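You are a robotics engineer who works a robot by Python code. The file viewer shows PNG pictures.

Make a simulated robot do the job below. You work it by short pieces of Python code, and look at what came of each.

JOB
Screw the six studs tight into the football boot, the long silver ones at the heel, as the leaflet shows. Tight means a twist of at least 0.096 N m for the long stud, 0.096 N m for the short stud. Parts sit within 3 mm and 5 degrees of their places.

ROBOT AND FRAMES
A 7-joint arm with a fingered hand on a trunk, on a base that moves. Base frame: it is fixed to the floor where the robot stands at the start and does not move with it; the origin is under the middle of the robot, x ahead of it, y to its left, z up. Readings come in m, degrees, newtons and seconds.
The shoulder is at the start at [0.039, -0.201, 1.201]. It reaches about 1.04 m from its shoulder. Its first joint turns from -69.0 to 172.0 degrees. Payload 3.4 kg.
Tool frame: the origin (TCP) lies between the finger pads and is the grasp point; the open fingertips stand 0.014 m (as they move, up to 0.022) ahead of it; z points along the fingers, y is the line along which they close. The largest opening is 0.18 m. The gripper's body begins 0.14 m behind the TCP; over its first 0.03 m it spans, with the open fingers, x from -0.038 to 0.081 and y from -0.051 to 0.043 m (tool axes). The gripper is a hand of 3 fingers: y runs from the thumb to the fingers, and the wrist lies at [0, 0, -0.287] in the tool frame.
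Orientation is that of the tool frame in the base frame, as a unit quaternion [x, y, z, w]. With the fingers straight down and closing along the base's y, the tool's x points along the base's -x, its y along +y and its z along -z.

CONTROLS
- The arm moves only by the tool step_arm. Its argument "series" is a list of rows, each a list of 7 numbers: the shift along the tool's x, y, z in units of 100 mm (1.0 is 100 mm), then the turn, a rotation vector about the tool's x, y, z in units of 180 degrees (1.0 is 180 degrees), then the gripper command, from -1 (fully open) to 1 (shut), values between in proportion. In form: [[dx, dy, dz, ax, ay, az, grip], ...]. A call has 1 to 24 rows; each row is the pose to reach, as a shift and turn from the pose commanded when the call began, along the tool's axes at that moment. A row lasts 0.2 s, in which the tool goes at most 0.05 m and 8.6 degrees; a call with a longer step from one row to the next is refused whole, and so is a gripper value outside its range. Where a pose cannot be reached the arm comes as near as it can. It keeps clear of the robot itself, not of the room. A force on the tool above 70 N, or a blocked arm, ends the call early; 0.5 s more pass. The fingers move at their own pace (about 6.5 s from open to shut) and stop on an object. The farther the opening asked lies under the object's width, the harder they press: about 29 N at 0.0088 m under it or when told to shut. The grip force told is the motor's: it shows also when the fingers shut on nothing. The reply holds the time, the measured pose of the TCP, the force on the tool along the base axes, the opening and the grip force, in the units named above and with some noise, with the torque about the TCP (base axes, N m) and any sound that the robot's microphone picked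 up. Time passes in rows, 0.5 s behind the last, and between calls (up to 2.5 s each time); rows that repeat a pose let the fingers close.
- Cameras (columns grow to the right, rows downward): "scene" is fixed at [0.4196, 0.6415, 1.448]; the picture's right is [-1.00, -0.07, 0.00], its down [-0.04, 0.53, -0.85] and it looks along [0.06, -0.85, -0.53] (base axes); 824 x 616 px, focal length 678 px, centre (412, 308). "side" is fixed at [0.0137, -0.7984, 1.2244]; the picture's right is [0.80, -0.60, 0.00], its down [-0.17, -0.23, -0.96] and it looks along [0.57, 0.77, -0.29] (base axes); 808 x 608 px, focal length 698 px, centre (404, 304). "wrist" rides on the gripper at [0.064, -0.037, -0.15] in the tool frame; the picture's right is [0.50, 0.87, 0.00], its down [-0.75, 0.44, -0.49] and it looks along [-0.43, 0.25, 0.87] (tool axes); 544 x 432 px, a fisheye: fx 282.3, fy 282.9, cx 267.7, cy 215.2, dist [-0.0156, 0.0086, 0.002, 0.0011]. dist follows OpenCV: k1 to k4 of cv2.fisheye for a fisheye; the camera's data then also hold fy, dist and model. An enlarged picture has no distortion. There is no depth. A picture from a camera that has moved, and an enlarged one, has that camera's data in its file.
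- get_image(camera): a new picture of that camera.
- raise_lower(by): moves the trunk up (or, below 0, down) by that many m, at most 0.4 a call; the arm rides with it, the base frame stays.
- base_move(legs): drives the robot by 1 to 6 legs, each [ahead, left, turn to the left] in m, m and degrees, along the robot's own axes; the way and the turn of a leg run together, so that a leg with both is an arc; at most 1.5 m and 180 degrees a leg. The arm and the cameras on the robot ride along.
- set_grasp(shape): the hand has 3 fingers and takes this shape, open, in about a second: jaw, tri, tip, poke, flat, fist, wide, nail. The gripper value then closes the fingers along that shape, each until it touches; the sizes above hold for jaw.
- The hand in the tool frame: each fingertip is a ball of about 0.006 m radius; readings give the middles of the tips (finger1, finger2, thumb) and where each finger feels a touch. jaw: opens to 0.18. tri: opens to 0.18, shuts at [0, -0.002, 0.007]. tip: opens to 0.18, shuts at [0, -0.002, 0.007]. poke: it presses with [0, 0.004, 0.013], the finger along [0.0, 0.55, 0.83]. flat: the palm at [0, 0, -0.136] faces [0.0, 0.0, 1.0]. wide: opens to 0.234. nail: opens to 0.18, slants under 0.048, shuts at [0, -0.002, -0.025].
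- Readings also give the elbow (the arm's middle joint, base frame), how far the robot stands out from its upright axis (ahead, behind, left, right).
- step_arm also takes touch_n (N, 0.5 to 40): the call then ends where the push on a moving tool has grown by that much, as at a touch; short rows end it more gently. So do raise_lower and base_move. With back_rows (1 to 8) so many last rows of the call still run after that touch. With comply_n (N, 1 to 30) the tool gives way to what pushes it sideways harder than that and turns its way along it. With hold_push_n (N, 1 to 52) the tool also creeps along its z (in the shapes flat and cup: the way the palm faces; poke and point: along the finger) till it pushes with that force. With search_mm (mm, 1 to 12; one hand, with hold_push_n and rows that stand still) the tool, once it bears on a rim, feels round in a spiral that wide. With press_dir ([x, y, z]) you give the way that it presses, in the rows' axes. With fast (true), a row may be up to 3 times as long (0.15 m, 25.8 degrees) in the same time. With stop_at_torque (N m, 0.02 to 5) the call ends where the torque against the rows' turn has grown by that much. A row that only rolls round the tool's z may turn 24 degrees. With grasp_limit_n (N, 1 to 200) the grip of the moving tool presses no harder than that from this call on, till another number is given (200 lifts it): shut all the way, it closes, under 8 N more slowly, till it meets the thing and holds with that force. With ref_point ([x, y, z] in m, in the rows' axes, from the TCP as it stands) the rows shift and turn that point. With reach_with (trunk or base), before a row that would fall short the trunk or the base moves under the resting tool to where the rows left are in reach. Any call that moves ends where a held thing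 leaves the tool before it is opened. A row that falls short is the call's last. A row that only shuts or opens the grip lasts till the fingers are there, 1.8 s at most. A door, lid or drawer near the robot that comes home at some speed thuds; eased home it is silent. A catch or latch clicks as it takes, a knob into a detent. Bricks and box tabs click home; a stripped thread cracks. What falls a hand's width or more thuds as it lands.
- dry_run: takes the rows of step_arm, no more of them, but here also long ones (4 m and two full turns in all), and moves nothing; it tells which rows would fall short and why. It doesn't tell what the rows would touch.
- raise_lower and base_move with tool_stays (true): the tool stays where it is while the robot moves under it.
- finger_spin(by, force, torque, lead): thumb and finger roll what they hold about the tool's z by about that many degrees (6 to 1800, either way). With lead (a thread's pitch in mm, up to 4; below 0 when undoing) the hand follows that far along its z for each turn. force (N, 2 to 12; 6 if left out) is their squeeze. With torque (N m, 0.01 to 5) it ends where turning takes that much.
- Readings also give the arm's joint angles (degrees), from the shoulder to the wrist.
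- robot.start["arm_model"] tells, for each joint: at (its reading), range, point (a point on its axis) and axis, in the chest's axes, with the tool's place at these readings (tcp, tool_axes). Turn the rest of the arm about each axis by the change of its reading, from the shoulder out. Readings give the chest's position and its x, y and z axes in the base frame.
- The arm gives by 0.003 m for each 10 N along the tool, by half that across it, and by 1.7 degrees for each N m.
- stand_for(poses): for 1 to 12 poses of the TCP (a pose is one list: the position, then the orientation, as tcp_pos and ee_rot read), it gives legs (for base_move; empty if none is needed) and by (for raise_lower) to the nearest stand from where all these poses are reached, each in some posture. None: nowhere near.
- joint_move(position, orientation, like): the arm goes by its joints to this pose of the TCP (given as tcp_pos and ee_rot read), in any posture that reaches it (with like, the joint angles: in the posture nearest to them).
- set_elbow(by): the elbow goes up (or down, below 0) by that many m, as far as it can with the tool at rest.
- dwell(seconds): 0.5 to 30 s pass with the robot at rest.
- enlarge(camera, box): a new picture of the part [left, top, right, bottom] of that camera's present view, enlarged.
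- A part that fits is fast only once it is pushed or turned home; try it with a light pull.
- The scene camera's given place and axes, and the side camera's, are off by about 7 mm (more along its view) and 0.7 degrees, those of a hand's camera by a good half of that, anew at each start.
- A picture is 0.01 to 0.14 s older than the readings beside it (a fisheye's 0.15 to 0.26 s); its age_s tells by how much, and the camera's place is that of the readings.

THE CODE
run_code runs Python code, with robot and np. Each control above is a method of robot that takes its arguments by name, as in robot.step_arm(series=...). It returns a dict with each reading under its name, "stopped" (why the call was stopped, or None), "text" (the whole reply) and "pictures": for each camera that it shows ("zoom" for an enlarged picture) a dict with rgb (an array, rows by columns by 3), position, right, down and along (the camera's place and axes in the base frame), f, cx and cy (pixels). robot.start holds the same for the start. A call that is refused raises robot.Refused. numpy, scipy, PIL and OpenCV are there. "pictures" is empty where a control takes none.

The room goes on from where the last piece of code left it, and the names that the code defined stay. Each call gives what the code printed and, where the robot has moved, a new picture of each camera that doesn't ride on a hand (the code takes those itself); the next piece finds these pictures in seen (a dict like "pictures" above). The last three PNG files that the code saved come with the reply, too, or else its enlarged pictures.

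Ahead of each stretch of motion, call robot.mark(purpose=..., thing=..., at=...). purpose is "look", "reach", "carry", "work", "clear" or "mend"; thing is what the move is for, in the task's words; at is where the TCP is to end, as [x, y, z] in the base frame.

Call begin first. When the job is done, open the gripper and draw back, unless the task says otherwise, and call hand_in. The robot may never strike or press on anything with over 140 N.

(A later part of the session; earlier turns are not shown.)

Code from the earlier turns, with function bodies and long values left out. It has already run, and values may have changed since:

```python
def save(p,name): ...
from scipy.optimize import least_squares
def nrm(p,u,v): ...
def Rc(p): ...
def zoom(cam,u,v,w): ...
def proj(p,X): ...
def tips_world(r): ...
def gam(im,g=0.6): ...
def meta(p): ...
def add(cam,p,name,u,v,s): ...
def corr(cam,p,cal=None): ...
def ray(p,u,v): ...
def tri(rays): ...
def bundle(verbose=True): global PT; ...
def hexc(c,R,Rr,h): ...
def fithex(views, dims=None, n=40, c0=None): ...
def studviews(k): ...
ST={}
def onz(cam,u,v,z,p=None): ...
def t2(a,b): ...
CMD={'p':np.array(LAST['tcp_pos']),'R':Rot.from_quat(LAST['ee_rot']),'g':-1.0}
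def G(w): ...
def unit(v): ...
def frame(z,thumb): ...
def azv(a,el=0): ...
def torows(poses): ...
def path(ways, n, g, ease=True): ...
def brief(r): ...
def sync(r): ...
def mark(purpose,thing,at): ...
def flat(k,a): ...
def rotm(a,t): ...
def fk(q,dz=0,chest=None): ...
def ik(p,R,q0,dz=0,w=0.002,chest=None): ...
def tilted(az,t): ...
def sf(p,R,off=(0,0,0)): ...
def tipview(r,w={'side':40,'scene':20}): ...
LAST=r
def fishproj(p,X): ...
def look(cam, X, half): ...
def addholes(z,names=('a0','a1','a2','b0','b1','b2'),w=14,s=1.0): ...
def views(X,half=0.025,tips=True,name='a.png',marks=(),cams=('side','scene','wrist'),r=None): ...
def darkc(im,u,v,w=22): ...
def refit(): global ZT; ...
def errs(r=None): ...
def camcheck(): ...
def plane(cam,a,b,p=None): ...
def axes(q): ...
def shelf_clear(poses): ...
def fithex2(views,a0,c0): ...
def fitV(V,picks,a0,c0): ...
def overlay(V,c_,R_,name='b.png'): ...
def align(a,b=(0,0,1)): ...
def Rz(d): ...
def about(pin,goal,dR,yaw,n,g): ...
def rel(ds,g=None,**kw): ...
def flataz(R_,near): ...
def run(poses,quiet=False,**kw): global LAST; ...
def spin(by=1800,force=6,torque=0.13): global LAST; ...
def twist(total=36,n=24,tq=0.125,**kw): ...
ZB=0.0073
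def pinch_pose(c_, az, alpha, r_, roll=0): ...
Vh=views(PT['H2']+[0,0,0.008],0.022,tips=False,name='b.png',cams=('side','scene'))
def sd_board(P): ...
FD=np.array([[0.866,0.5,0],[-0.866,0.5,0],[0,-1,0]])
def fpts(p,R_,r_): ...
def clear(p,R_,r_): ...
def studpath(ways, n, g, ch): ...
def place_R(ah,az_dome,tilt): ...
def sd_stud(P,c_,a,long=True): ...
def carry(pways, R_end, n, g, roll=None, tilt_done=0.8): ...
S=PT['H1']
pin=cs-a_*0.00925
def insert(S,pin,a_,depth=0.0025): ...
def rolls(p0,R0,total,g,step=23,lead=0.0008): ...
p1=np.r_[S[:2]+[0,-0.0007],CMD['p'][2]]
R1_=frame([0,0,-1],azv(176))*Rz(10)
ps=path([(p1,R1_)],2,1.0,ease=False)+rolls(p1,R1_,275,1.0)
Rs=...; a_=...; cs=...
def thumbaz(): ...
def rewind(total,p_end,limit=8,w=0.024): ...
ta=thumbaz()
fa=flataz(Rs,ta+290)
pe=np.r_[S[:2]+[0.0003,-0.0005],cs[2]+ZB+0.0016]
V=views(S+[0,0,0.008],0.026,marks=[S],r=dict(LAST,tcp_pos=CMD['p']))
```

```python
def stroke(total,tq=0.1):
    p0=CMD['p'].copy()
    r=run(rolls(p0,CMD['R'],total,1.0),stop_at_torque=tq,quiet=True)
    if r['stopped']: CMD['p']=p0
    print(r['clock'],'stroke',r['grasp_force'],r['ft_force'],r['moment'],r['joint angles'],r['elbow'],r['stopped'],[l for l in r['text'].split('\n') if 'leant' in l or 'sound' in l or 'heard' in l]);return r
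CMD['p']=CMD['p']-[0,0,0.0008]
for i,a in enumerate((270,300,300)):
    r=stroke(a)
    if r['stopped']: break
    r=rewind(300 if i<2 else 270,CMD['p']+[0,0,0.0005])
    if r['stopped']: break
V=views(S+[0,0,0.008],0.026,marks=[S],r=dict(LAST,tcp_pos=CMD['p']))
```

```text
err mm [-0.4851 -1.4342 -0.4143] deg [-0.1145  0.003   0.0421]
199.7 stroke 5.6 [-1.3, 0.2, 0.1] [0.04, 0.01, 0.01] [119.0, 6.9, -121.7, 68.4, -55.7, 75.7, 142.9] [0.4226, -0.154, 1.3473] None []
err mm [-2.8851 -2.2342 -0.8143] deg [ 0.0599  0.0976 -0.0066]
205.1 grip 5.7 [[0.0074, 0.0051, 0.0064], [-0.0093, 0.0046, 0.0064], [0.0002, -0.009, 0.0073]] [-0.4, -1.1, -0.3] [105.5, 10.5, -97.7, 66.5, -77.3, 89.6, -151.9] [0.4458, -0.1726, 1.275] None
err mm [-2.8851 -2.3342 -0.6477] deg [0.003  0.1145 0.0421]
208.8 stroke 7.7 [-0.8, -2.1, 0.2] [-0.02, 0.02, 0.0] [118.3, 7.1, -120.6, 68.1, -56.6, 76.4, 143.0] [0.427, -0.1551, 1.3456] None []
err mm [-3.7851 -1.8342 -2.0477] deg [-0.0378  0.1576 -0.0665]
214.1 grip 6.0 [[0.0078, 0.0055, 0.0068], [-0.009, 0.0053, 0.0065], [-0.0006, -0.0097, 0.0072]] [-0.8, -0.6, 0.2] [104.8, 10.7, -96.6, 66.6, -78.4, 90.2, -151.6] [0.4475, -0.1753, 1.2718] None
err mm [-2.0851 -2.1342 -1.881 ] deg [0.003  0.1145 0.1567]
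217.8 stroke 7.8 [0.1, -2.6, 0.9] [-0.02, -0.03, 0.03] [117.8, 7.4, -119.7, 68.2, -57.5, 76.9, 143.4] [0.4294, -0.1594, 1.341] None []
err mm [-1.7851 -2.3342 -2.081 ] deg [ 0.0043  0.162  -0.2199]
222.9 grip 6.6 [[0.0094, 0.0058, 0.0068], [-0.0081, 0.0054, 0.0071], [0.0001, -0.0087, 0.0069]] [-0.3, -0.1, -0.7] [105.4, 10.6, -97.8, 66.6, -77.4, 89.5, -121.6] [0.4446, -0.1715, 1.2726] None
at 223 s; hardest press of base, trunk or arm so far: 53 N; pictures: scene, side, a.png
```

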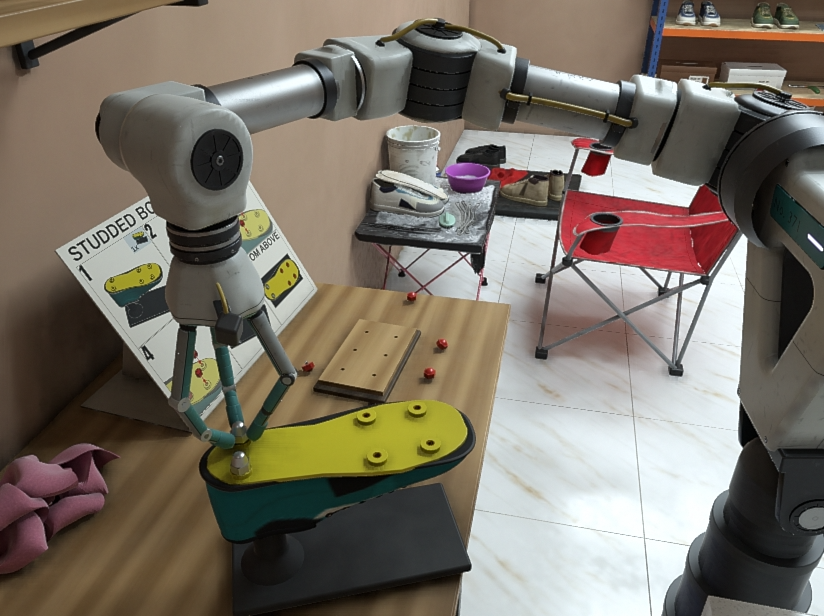

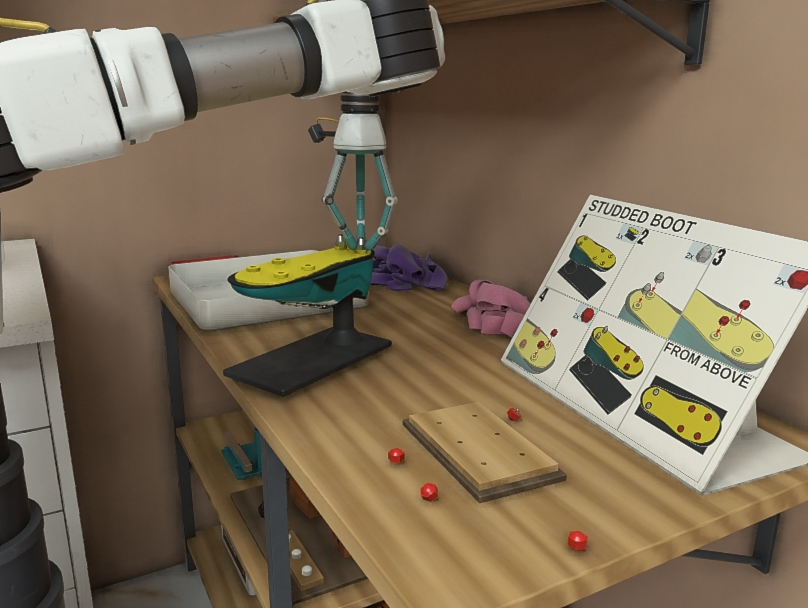

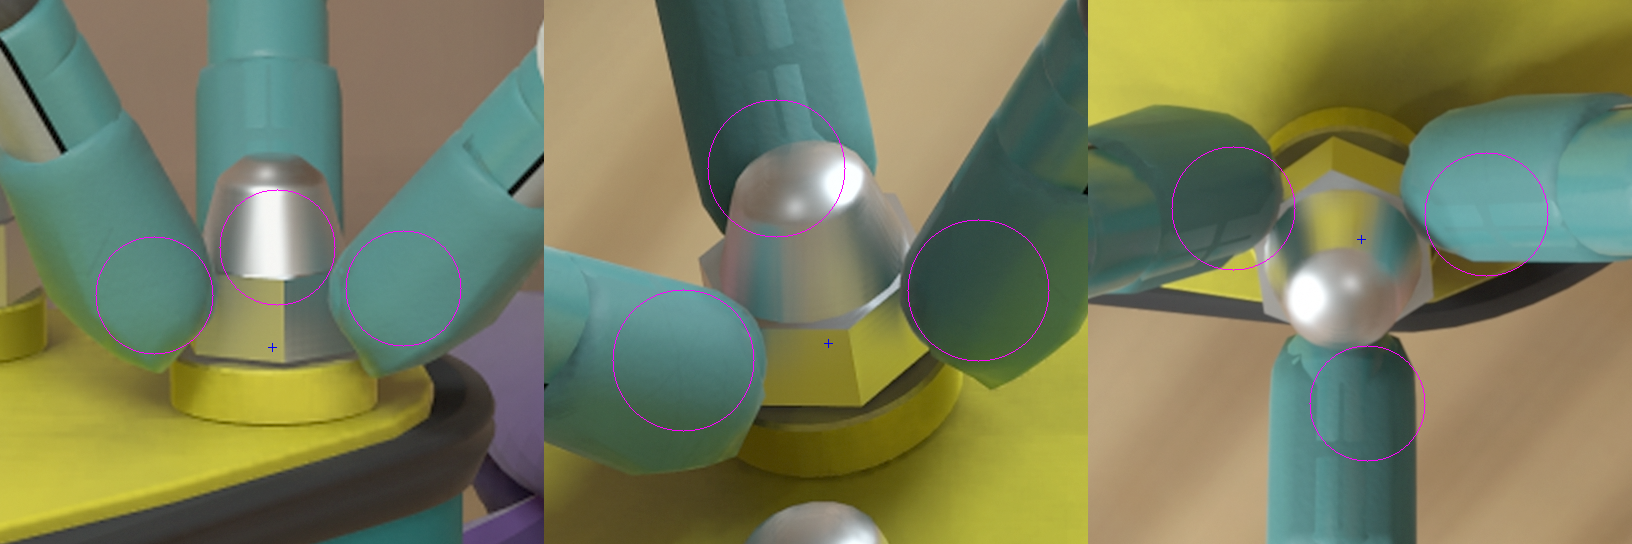

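```python
cs,Rs,a_=fitV(V,{'side':([(285,281)],[(285,362),(196,355)]),'scene':([(848,330),(698,257)],[(862,406)])},[0,0,1],S+[0,0,0.005])
print((cs-S)*1000,flataz(Rs,180),'deg left',(cs[2]-S[2]-0.00425)/0.0008*360)
def seat(fast_deg,slow=5,tq=0.07,maxdeg=285):
    n=int(np.ceil(fast_deg/22));st=[fast_deg/n]*n+[slow]*(24-n);a=np.cumsum(st);a=a[a<=maxdeg]
    p0,R0=CMD['p'].copy(),CMD['R'];j0=LAST['joint angles'][6];t0=thumbaz()
    r=run([(p0,R0*Rz(x),1.0) for x in a],stop_at_torque=tq,grasp_limit_n=13)
    CMD['p']=p0;print('turned',(t0-thumbaz())%360);return r
r=seat(190)
V=views(S+[0,0,0.008],0.026,marks=[S],tips=False)
```

```text
centre [0.6282 0.1369 0.9794] axis [0.0029 0.0069 1.    ] tilt 0.4 az 67.3 rms 0.57
in tool [2.6282 1.4109 7.4645] [ 0.007  -0.0003 -1.    ]
[ 0.051  -0.2893  4.8237] 152.67699981643196 deg left 258.1486023025438
clock: 228.3
tcp_pos: [0.626, 0.1354, 0.9872]
ee_rot: [-0.017, 1.0, -0.002, -0.001]
ft_force: [0.3, -2.9, 0.0]
moment: [-0.04, -0.01, 0.02]
grip_width: 0.0162
grasp_force: 12.6
shape: tip
fingertips: [[0.0121, 0.0066, 0.0068], [-0.0103, 0.0071, 0.0069], [0.0001, -0.0128, 0.0073]]
touch: [[0.0081, 0.0045, 0.0072], [-0.008, 0.0049, 0.0069], [0.0004, -0.0102, 0.0065]]
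joint angles: [117.7, 7.3, -119.6, 68.0, -57.8, 77.1, 138.7]
joints allow a turn about the tool's z of: [40.0, -310.0]
hardest press of base, trunk or arm so far: 53 N
stops so far: 2
stopped: None
err mm [-2.4851 -1.3342 -1.781 ] deg [-0.2311  0.1106 -0.0313]
turned 265.0
at 228 s; hardest press of base, trunk or arm so far: 53 N; pictures: scene, side, a.png
```

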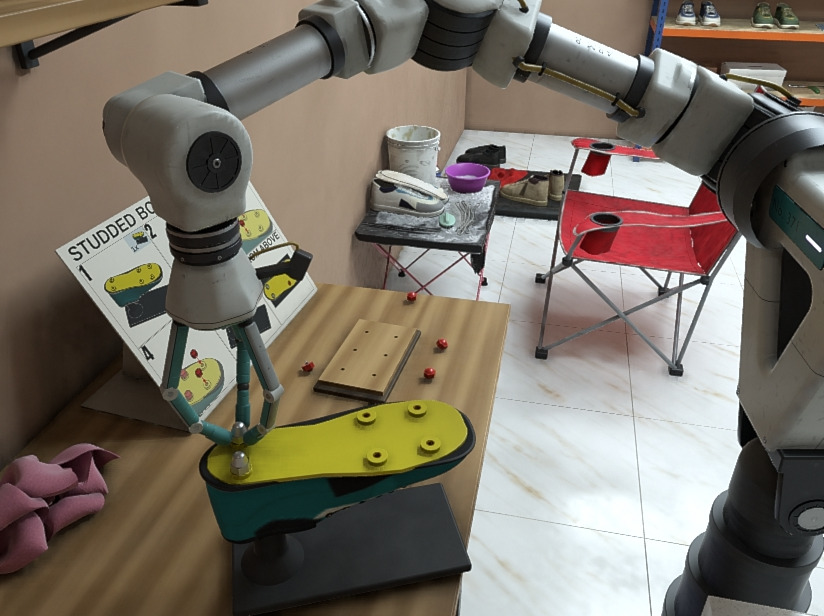

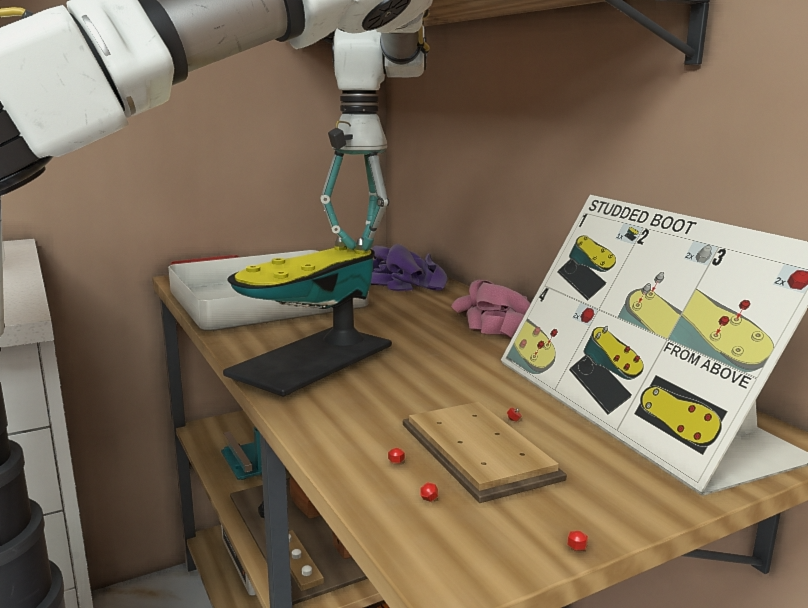

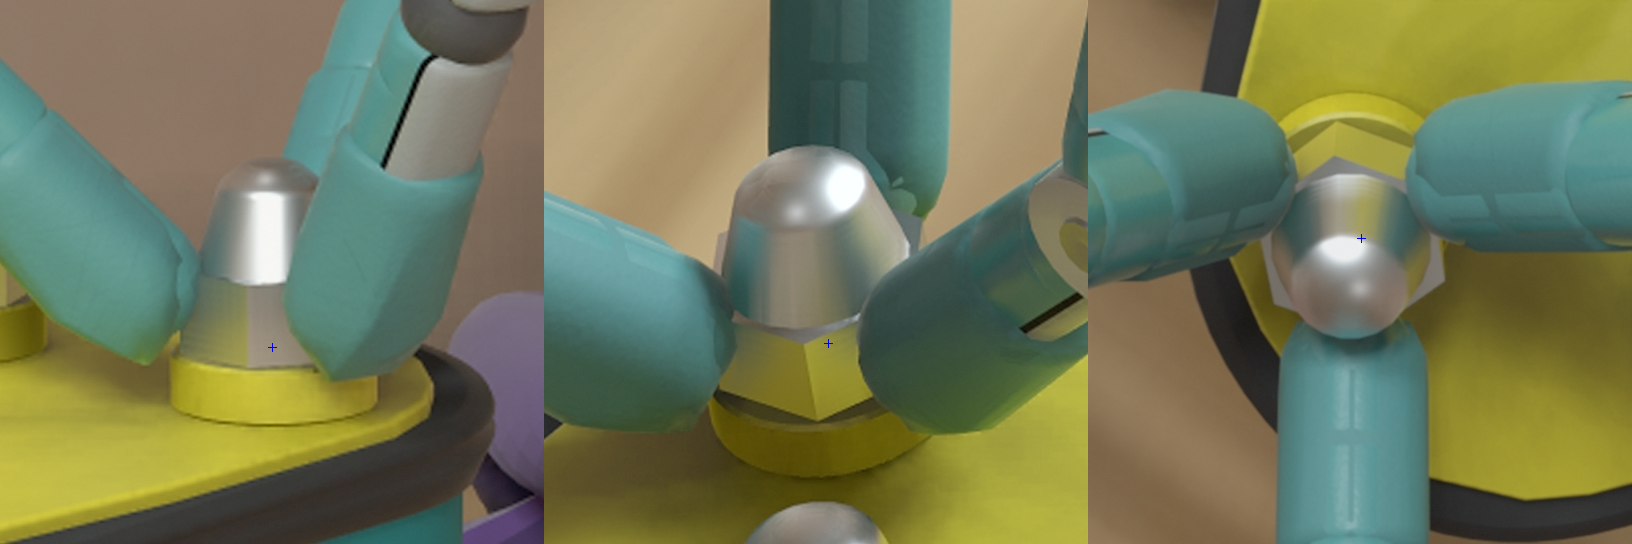

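```python
c2,R2_,_=fitV(Vh,{'side':([(180,270),(241,285),(335,281)],[(241,365),(335,361)]),'scene':([(684,320),(794,362),(926,309),(946,210)],[(810,451),(939,398)])},[0,0,1],PT['H2']+[0,0,0.004])
print('H2',(c2-PT['H2'])*1000,flataz(R2_,0))
cs,Rs,a_=fitV(V,{'side':([(247,287)],[(247,367)]),'scene':([(804,345)],[(818,421)])},[0,0,1],S+[0,0,0.004])
print((cs-S)*1000,flataz(Rs,0))
ta=thumbaz();r=rewind(flataz(Rs,ta+150)-ta,CMD['p']+[0,-0.0006,0.0003],limit=13)
r=twist(total=108,n=24,tq=0.08)
V=views(S+[0,0,0.008],0.026,marks=[S],tips=False)
```

```text
centre [0.6153 0.1794 0.979 ] axis [-0.     -0.0106  0.9999] tilt 0.6 az -90.1 rms 0.83
in tool [ 9.1916 44.3761  8.0464] [ 0.0024 -0.0146 -0.9999]
H2 [ 0.0223 -0.0463  4.3337] 7.810985591286624
centre [0.6337 0.1383 0.9774] axis [ 0.01   -0.0055  0.9999] tilt 0.7 az -28.9 rms 0.42
in tool [-7.8492  2.6886  9.76  ] [-0.0077 -0.0098 -0.9999]
[5.5493 1.0803 2.8055] -15.683446139935484
err mm [-1.5851 -1.9342 -0.981 ] deg [-0.2111  0.0889  0.0384]
232.0 grip 8.9 [[0.0083, 0.0057, 0.0064], [-0.0073, 0.0055, 0.0072], [0.0, -0.0097, 0.0076]] [-0.5, 0.4, -0.5] [110.2, 9.7, -106.0, 66.8, -70.1, 84.9, 9.4] [0.4393, -0.1698, 1.2981] None
clock: 235.9
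tcp_pos: [0.6268, 0.1351, 0.992]
ee_rot: [-0.692, 0.722, 0.002, 0.0]
ft_force: [0.7, 0.5, 1.4]
moment: [-0.03, 0.02, 0.05]
grip_width: 0.015
grasp_force: 13.2
shape: tip
fingertips: [[0.0113, 0.0036, 0.0053], [-0.0073, 0.0079, 0.0058], [0.0002, -0.0093, 0.0044]]
touch: [[0.0091, 0.005, 0.0121], [-0.0067, 0.0056, 0.0128], [-0.0001, -0.0048, 0.0058]]
joint angles: [112.6, 9.1, -110.4, 66.7, -65.9, 82.4, 54.9]
joints allow a turn about the tool's z of: [120.0, -230.0]
hardest press of base, trunk or arm so far: 53 N
stops so far: 2
stopped in row 11: the torque grew by the amount asked; the commanded pose is now the measured one
stopped: stopped in row 11: the torque grew by the amount asked; the commanded pose is now the measured one
err mm [-1.6851 -1.0342  2.719 ] deg [ 0.2341  0.0547 61.2525]
SYNCED stopped in row 11: the torque grew by the amount asked; the commanded pose is now the measured one
turned [ 0.0716 -0.3873 46.7852]
at 236 s; hardest press of base, trunk or arm so far: 53 N; pictures: scene, side, a.png
```

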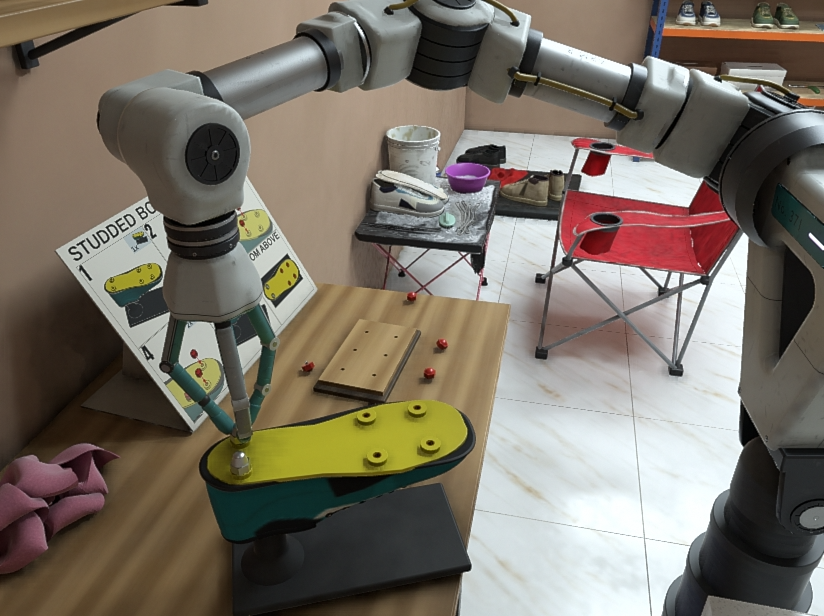

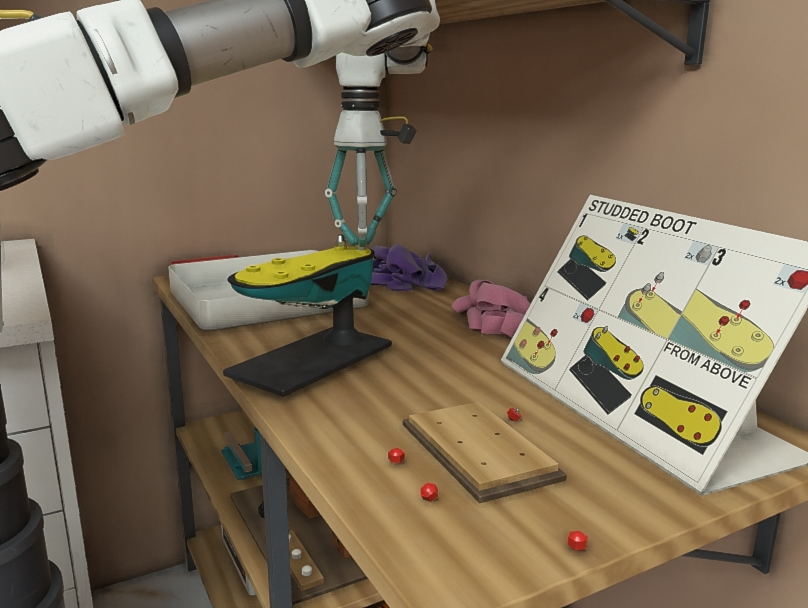

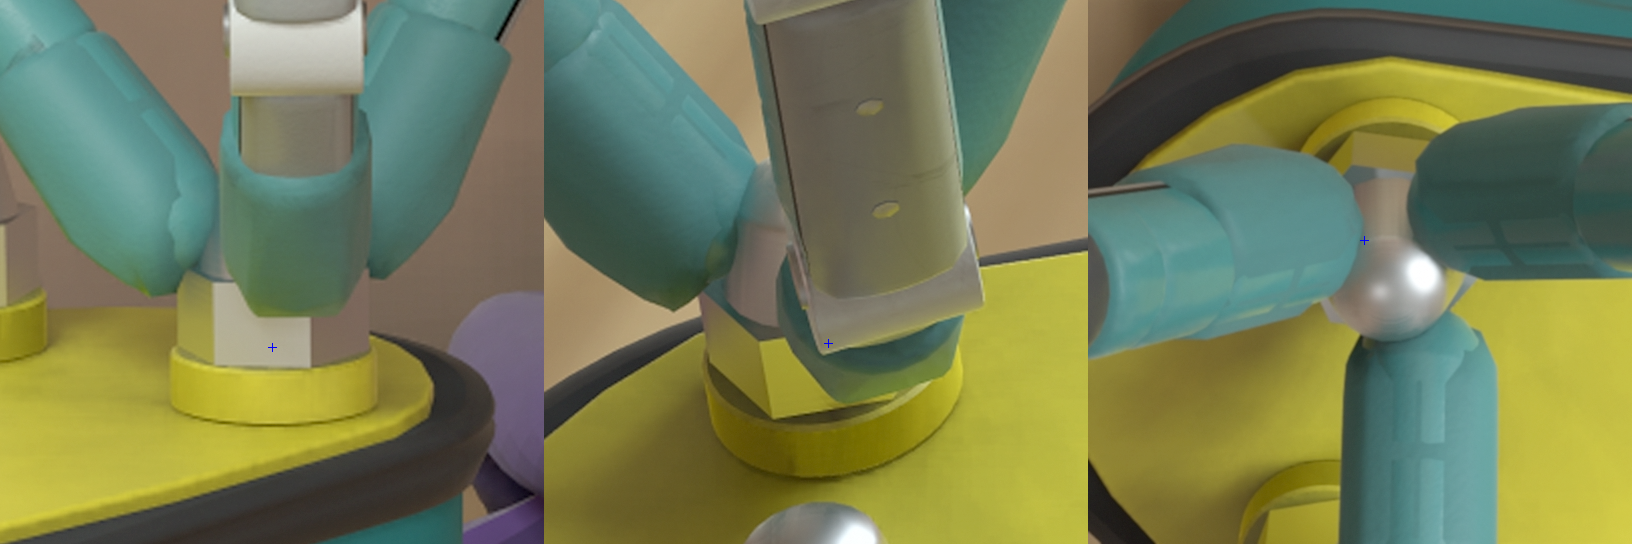

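```python
CMD['p']=np.r_[CMD['p'][:2],0.992+0.0012]
pe=np.r_[CMD['p'][:2],0.9877]
mark('mend','long silver stud',pe)
R1_=CMD['R']*Rz(8)
r=run([(CMD['p'],CMD['R'],G(0.024)),(pe+[0,0,0.002],R1_,G(0.024)),(pe,R1_,G(0.024)),(pe,R1_,G(0.024)),(pe,R1_,1.0),(pe,R1_,1.0)],grasp_limit_n=14)
V=views(S+[0,0,0.008],0.026,marks=[S],r=dict(LAST,tcp_pos=CMD['p']))
```

```text
clock: 238.6
tcp_pos: [0.6276, 0.1351, 0.9861]
ee_rot: [-0.641, 0.768, 0.004, 0.0]
ft_force: [1.2, -0.3, 0.5]
mean force: [0.22, 0.06, 0.19]
moment: [-0.03, -0.02, -0.06]
grip_width: 0.0159
grasp_force: 13.7
shape: tip
fingertips: [[0.0122, 0.0071, 0.0071], [-0.0116, 0.0058, 0.0069], [-0.0004, -0.012, 0.0067]]
touch: [[0.0094, 0.0048, 0.0063], [-0.0081, 0.0045, 0.0069], [-0.0004, -0.009, 0.0061]]
joint angles: [112.4, 9.2, -111.1, 67.1, -65.6, 81.5, 62.8]
joints allow a turn about the tool's z of: [120.0, -230.0]
hardest press of base, trunk or arm so far: 53 N
stops so far: 2
stopped: None
err mm [-0.8851 -1.0342 -1.6   ] deg [0.1868 0.1344 0.1299]
at 239 s; hardest press of base, trunk or arm so far: 53 N; pictures: scene, side, a.png
```

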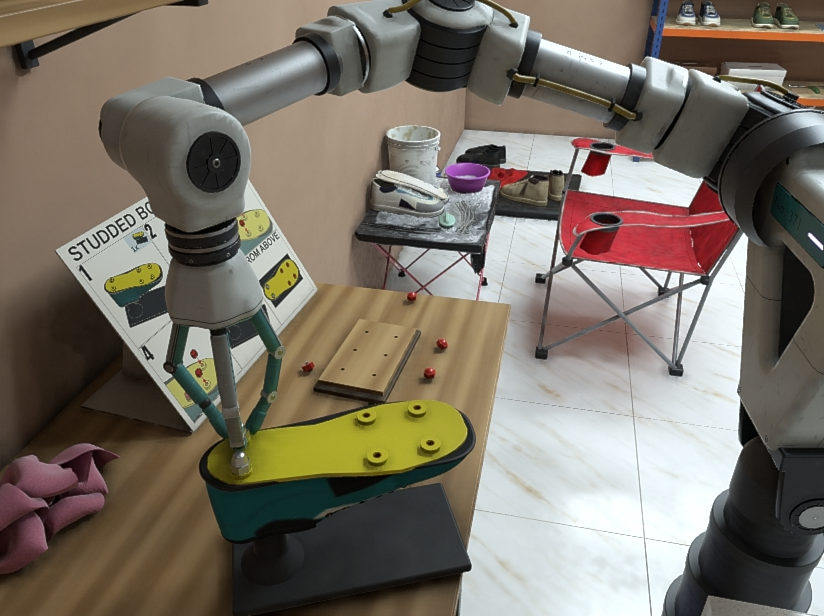

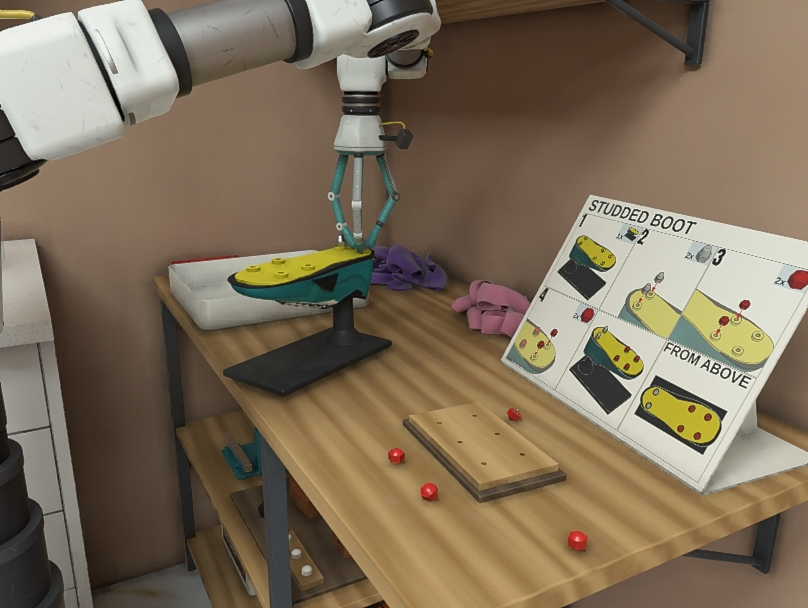

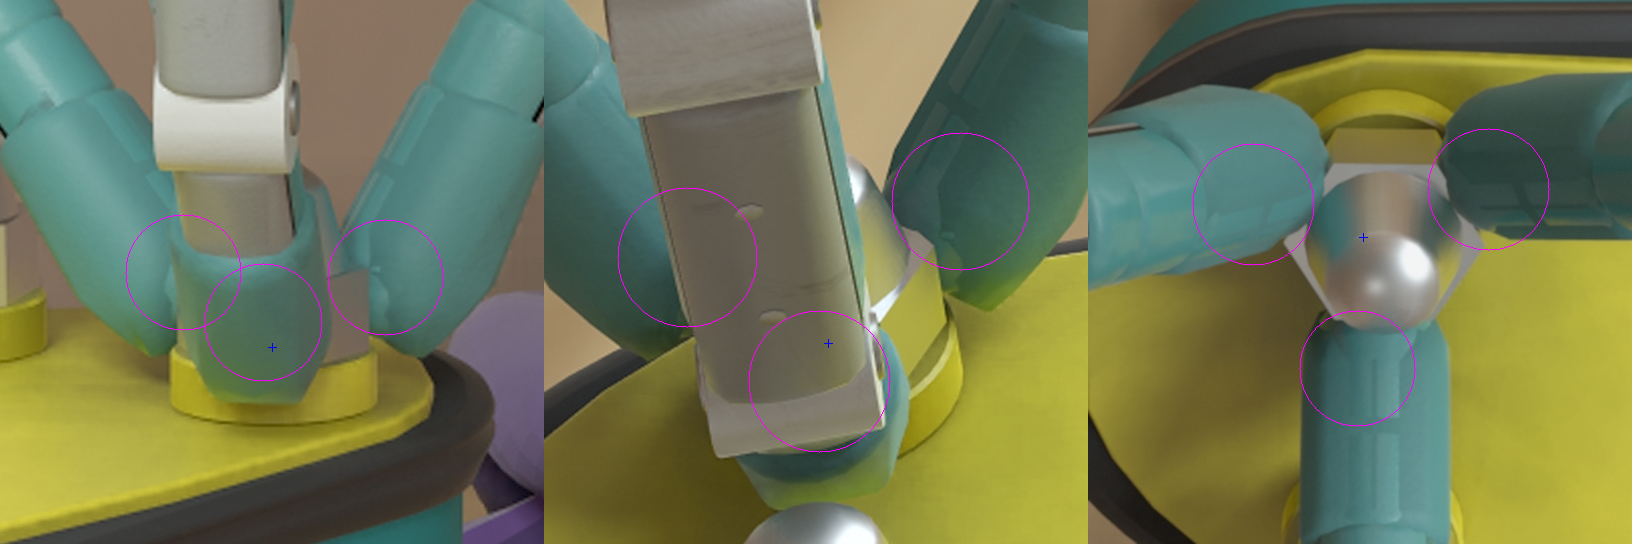

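```python
mark('work','long silver stud',CMD['p'])
r=twist(total=36,n=24,tq=0.125)
V=views(S+[0,0,0.008],0.026,marks=[S],tips=False)
```

```text
clock: 242.9
tcp_pos: [0.6278, 0.135, 0.986]
ee_rot: [-0.532, 0.847, 0.002, -0.001]
ft_force: [-0.9, -1.6, -0.6]
moment: [0.01, 0.04, 0.12]
grip_width: 0.0156
grasp_force: 14.1
shape: tip
fingertips: [[0.0122, 0.0071, 0.0071], [-0.0114, 0.0072, 0.0065], [-0.0004, -0.012, 0.0067]]
touch: [[0.0091, 0.0048, 0.0069], [-0.0081, 0.0054, 0.0075], [-0.0001, -0.009, 0.007]]
joint angles: [113.0, 8.9, -112.3, 67.0, -64.6, 80.8, 78.0]
joints allow a turn about the tool's z of: [110.0, -250.0]
hardest press of base, trunk or arm so far: 53 N
stops so far: 2
stopped in row 12: the torque grew by the amount asked; the commanded pose is now the measured one
stopped: stopped in row 12: the torque grew by the amount asked; the commanded pose is now the measured one
err mm [-0.6851 -1.1342 -1.7   ] deg [ 0.0362  0.0057 20.6966]
SYNCED stopped in row 12: the torque grew by the amount asked; the commanded pose is now the measured one
turned [ 0.1391  0.1854 15.4337]
at 243 s; hardest press of base, trunk or arm so far: 53 N; pictures: scene, side, a.png
```

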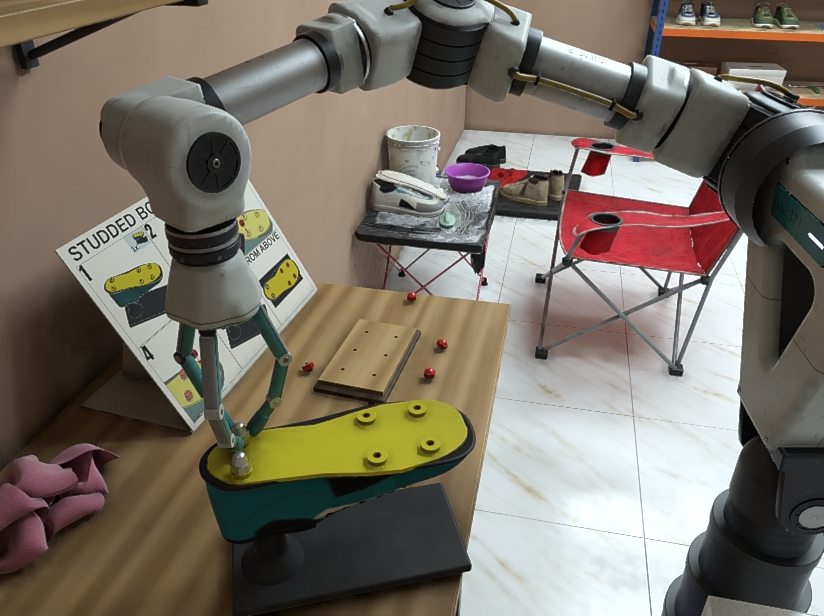

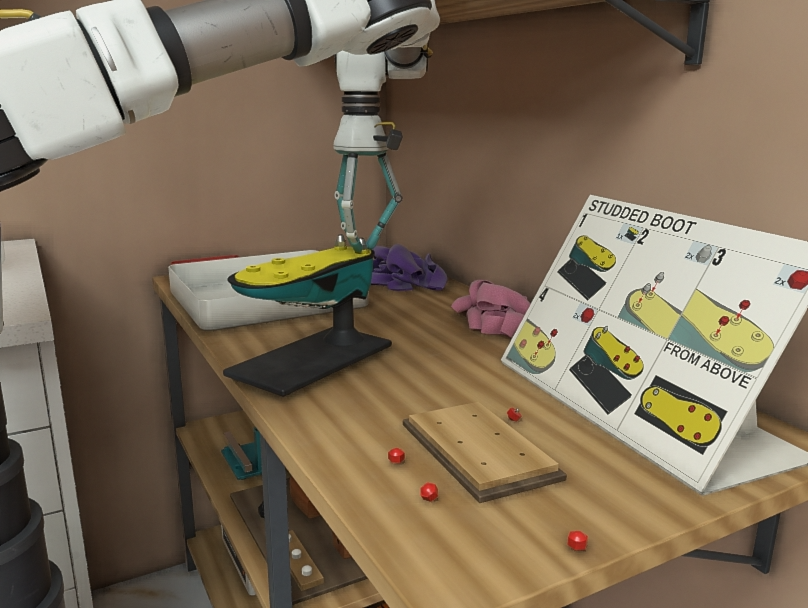

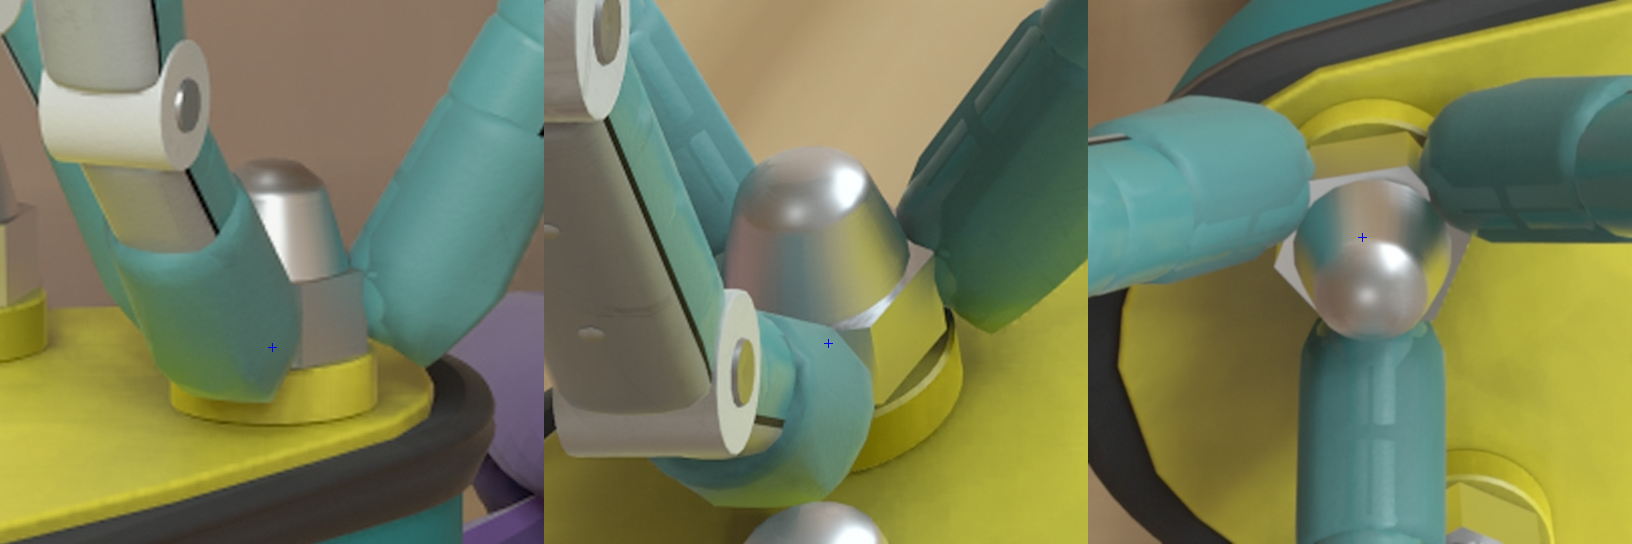

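```python
p0,R0=CMD['p'].copy(),CMD['R']
r=run([(p0,R0*Rz(a),1.0) for a in(1.5,3,4,4,4,4)])
V=views(S+[0,0,0.008],0.026,marks=[S],tips=False)
```

```text
clock: 244.2
tcp_pos: [0.6276, 0.1349, 0.9862]
ee_rot: [-0.504, 0.864, 0.004, -0.001]
ft_force: [-0.5, -2.1, 0.6]
mean force: [-0.77, -2.34, -0.18]
moment: [0.0, 0.01, 0.15]
grip_width: 0.0155
grasp_force: 13.7
shape: tip
fingertips: [[0.0126, 0.0059, 0.0063], [-0.0114, 0.0072, 0.0065], [0.0002, -0.0132, 0.0067]]
touch: [[0.0086, 0.0048, 0.0064], [-0.0077, 0.0046, 0.0065], [0.0003, -0.009, 0.0071]]
joint angles: [113.1, 8.9, -112.6, 67.0, -64.2, 80.7, 81.5]
joints allow a turn about the tool's z of: [100.0, -250.0]
hardest press of base, trunk or arm so far: 53 N
stops so far: 2
stopped: None
err mm [-0.8851 -1.2342 -1.5   ] deg [0.2062 0.1099 0.2468]
at 244 s; hardest press of base, trunk or arm so far: 53 N; pictures: scene, side, a.png
```

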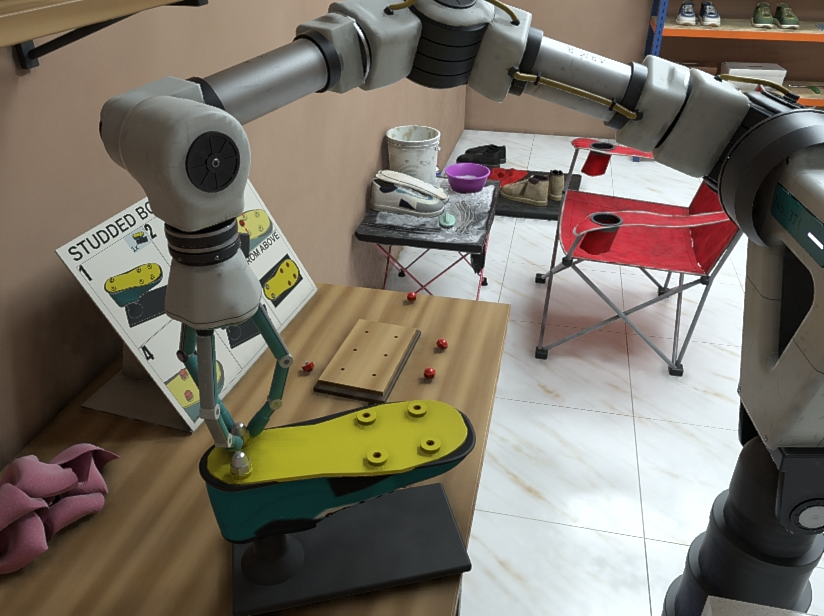

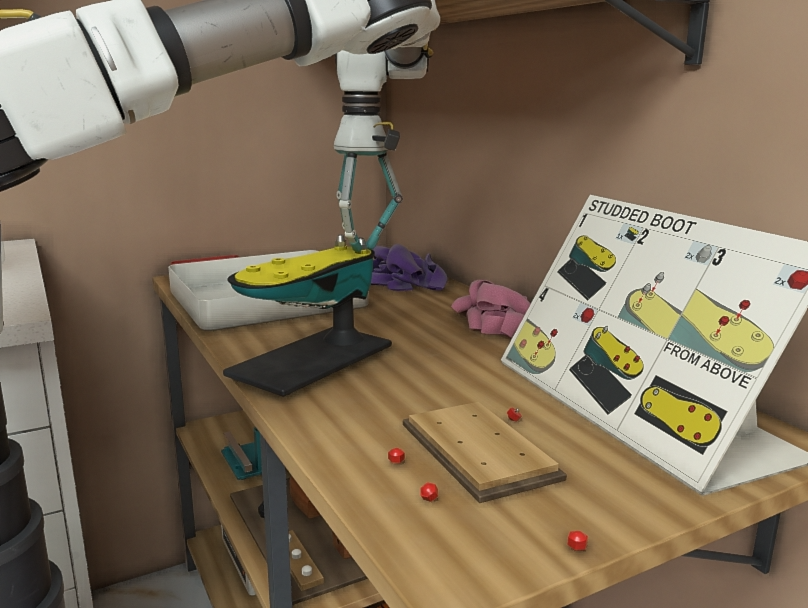

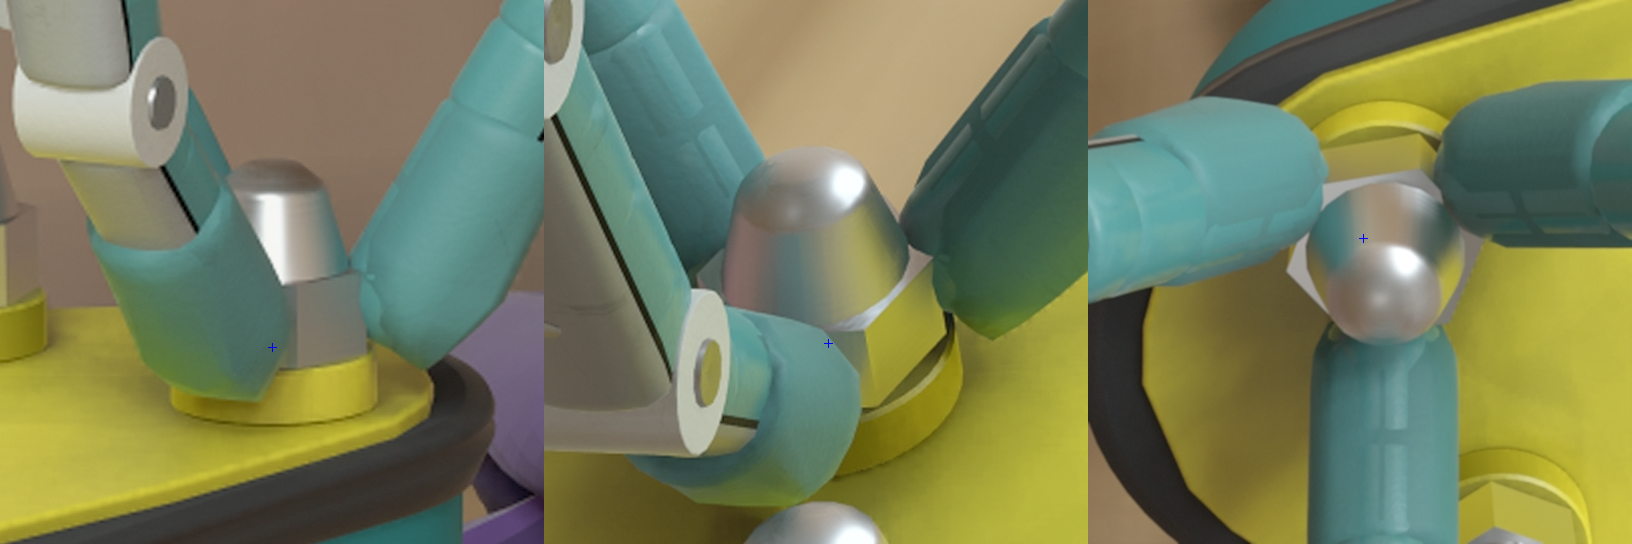

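```python
g=G(0.025)
mark('clear','long silver stud',CMD['p']+[0,0,0.027])
r=rel([[0,0,0],[0,0,0.012],[-0.001,0,0.027]],g=g,quiet=True)
CMD['p']=CMD['p']+[-0.0011,0.00035,-0.0016]
c,R=ST['R1'];Rg=frame([0,0,-1],azv(flataz(R,50)));tg=c+[0,0,ZB]
ps=carry([np.array([0.57,0.0,1.008]),tg+[0.01,0.025,0.08],tg+[0,0,0.014]],Rg,16,g)
print(shelf_clear(ps));d_=robot.dry_run(series=torows(ps))['text'];print(d_)
if d_.startswith('every') and shelf_clear(ps).min()>8:
    mark('reach','short red stud',tg)
    r=run(ps)
    V=views(c+[0,0,0.008],0.028,marks=[c],r=dict(LAST,tcp_pos=CMD['p']))
    Vh1=views(PT['H1']+[0,0,0.008],0.022,tips=False,name='b.png',cams=('side','scene'))
```

```text
err mm [-1.7851  0.1658 -3.3   ] deg [0.2062 0.1102 0.1478]
roll -79.76456724963124 max step 5.317722111838651 0.04773325832045966
[ 15.  15.  16.  17.  18.  20.  32.  50.  68.  85.  97. 108. 128. 147. 162. 173.]
every row is in reach
fingertips at the last pose, as now bent (base frame): [[0.453, -0.224, 0.824], [0.428, -0.204, 0.824], [0.458, -0.193, 0.824]]
clock: 249.8
tcp_pos: [0.447, -0.2049, 0.8303]
ee_rot: [0.939, -0.343, 0.001, -0.002]
ft_force: [0.5, 0.2, -1.0]
moment: [-0.01, 0.01, -0.01]
grip_width: 0.0256
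grasp_force: 0.2
shape: tip
fingertips: [[0.0158, 0.0079, 0.0073], [-0.0163, 0.0101, 0.0066], [0.0002, -0.018, 0.0077]]
joint angles: [108.9, 66.6, -121.2, 116.6, -92.6, 71.8, -1.0]
joints allow a turn about the tool's z of: [170.0, -170.0]
hardest press of base, trunk or arm so far: 53 N
stops so far: 2
stopped: None
err mm [-0.0828  0.3806 -1.2756] deg [ 0.1763 -0.1861 -0.1631]
at 250 s; hardest press of base, trunk or arm so far: 53 N; pictures: scene, side, a.png, b.png
```

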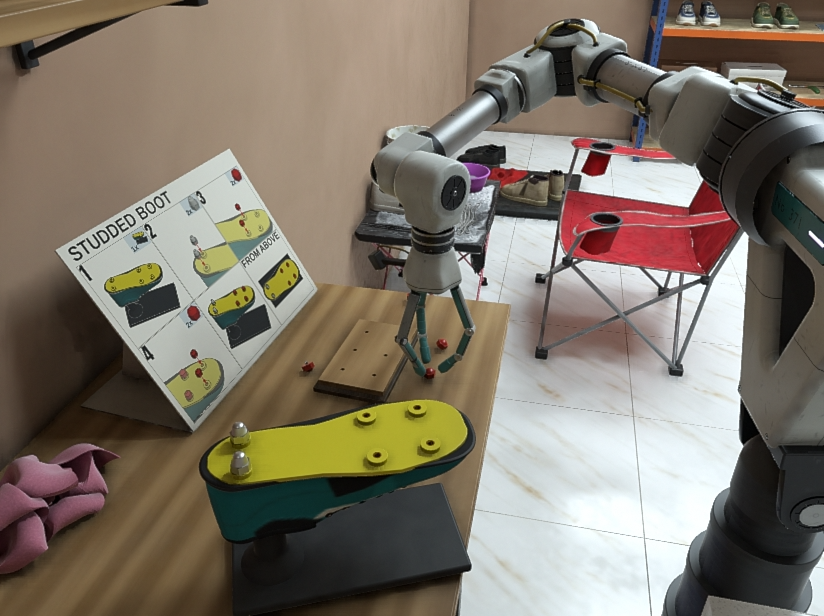

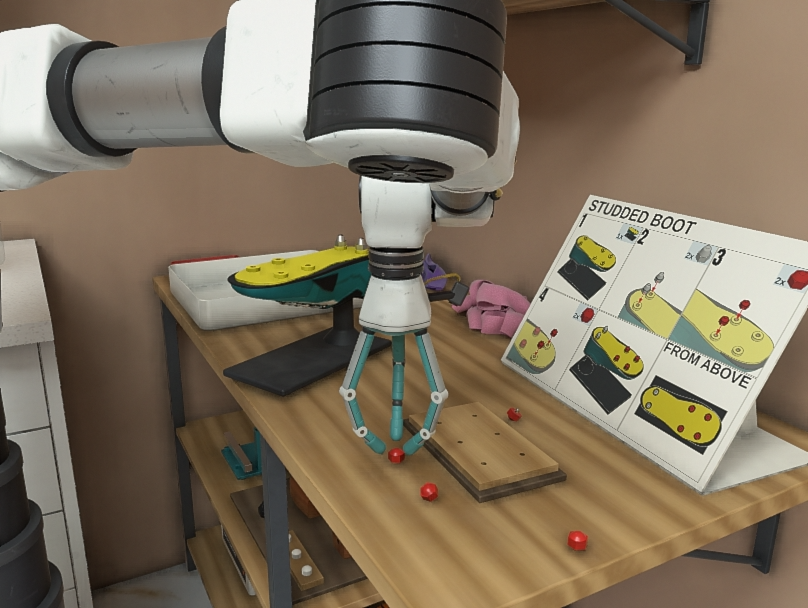

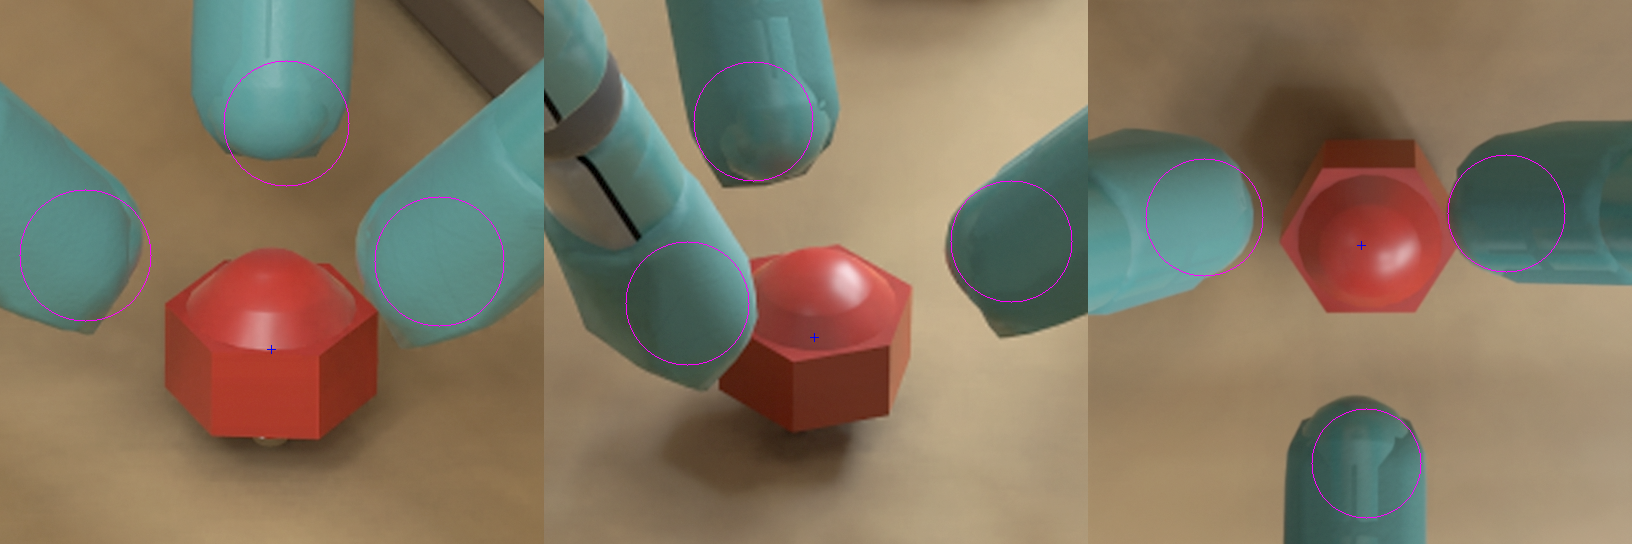

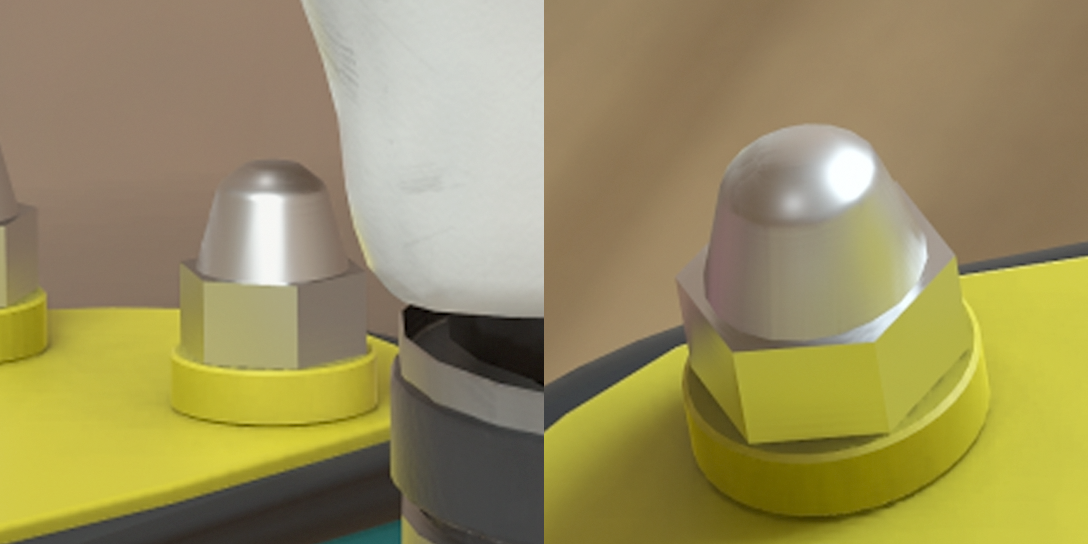

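```python
def tipfit(V,picks):
    def f(x):
        T=CMD['p']+x[:3]+CMD['R'].apply(FD*x[3]+[0,0,ZB]);res=[]
        for cam,pts in picks.items():
            q=proj(corr(cam,V[cam]),T)+[544*list(V).index(cam),0]
            for u in pts:
                d=q-u;res+=list(d[np.argmin((d**2).sum(1))])
        return np.array(res)
    s=least_squares(f,[0,0,0,0.019],x_scale=0.001);print('offset mm',s.x[:3]*1000,'r',s.x[3]*1000,'rms',np.sqrt(np.mean(s.fun**2)));return s.x[:3]
o=tipfit(V,{'side':[(273,95),(76,232),(421,246)],'scene':[(772,122),(695,310),(1007,245)]})
CMD['p']=CMD['p']+o
ps=path([(tg+[0,0,0.005],Rg),(tg,Rg)],4,g)
r=run(ps+[(tg,Rg,g),(tg,Rg,1.0),(tg,Rg,1.0)],grasp_limit_n=6)
V=views(c+[0,0,0.002],0.026,marks=[c],tips=False)
```

```text
offset mm [-0.5164  2.1266  1.4729] r 18.16568239035111 rms 4.235699456789911
clock: 251.9
tcp_pos: [0.4455, -0.2091, 0.8158]
ee_rot: [0.939, -0.344, 0.001, -0.002]
ft_force: [-1.2, 0.5, 0.0]
mean force: [0.24, -0.11, -0.02]
moment: [-0.01, -0.02, -0.03]
grip_width: 0.0169
grasp_force: 5.8
shape: tip
fingertips: [[0.0107, 0.0053, 0.0071], [-0.0134, 0.0073, 0.0069], [-0.0005, -0.0134, 0.0069]]
touch: [[0.0082, 0.0049, 0.0071], [-0.0081, 0.0047, 0.0076], [-0.0017, -0.0095, 0.0067]]
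joint angles: [107.2, 66.6, -121.6, 116.0, -94.0, 70.2, -1.2]
joints allow a turn about the tool's z of: [170.0, -170.0]
hardest press of base, trunk or arm so far: 53 N
stops so far: 2
stopped: None
err mm [-1.5828 -3.8194 -1.7756] deg [ 0.1762 -0.186  -0.2707]
at 252 s; hardest press of base, trunk or arm so far: 53 N; pictures: scene, side, a.png
```

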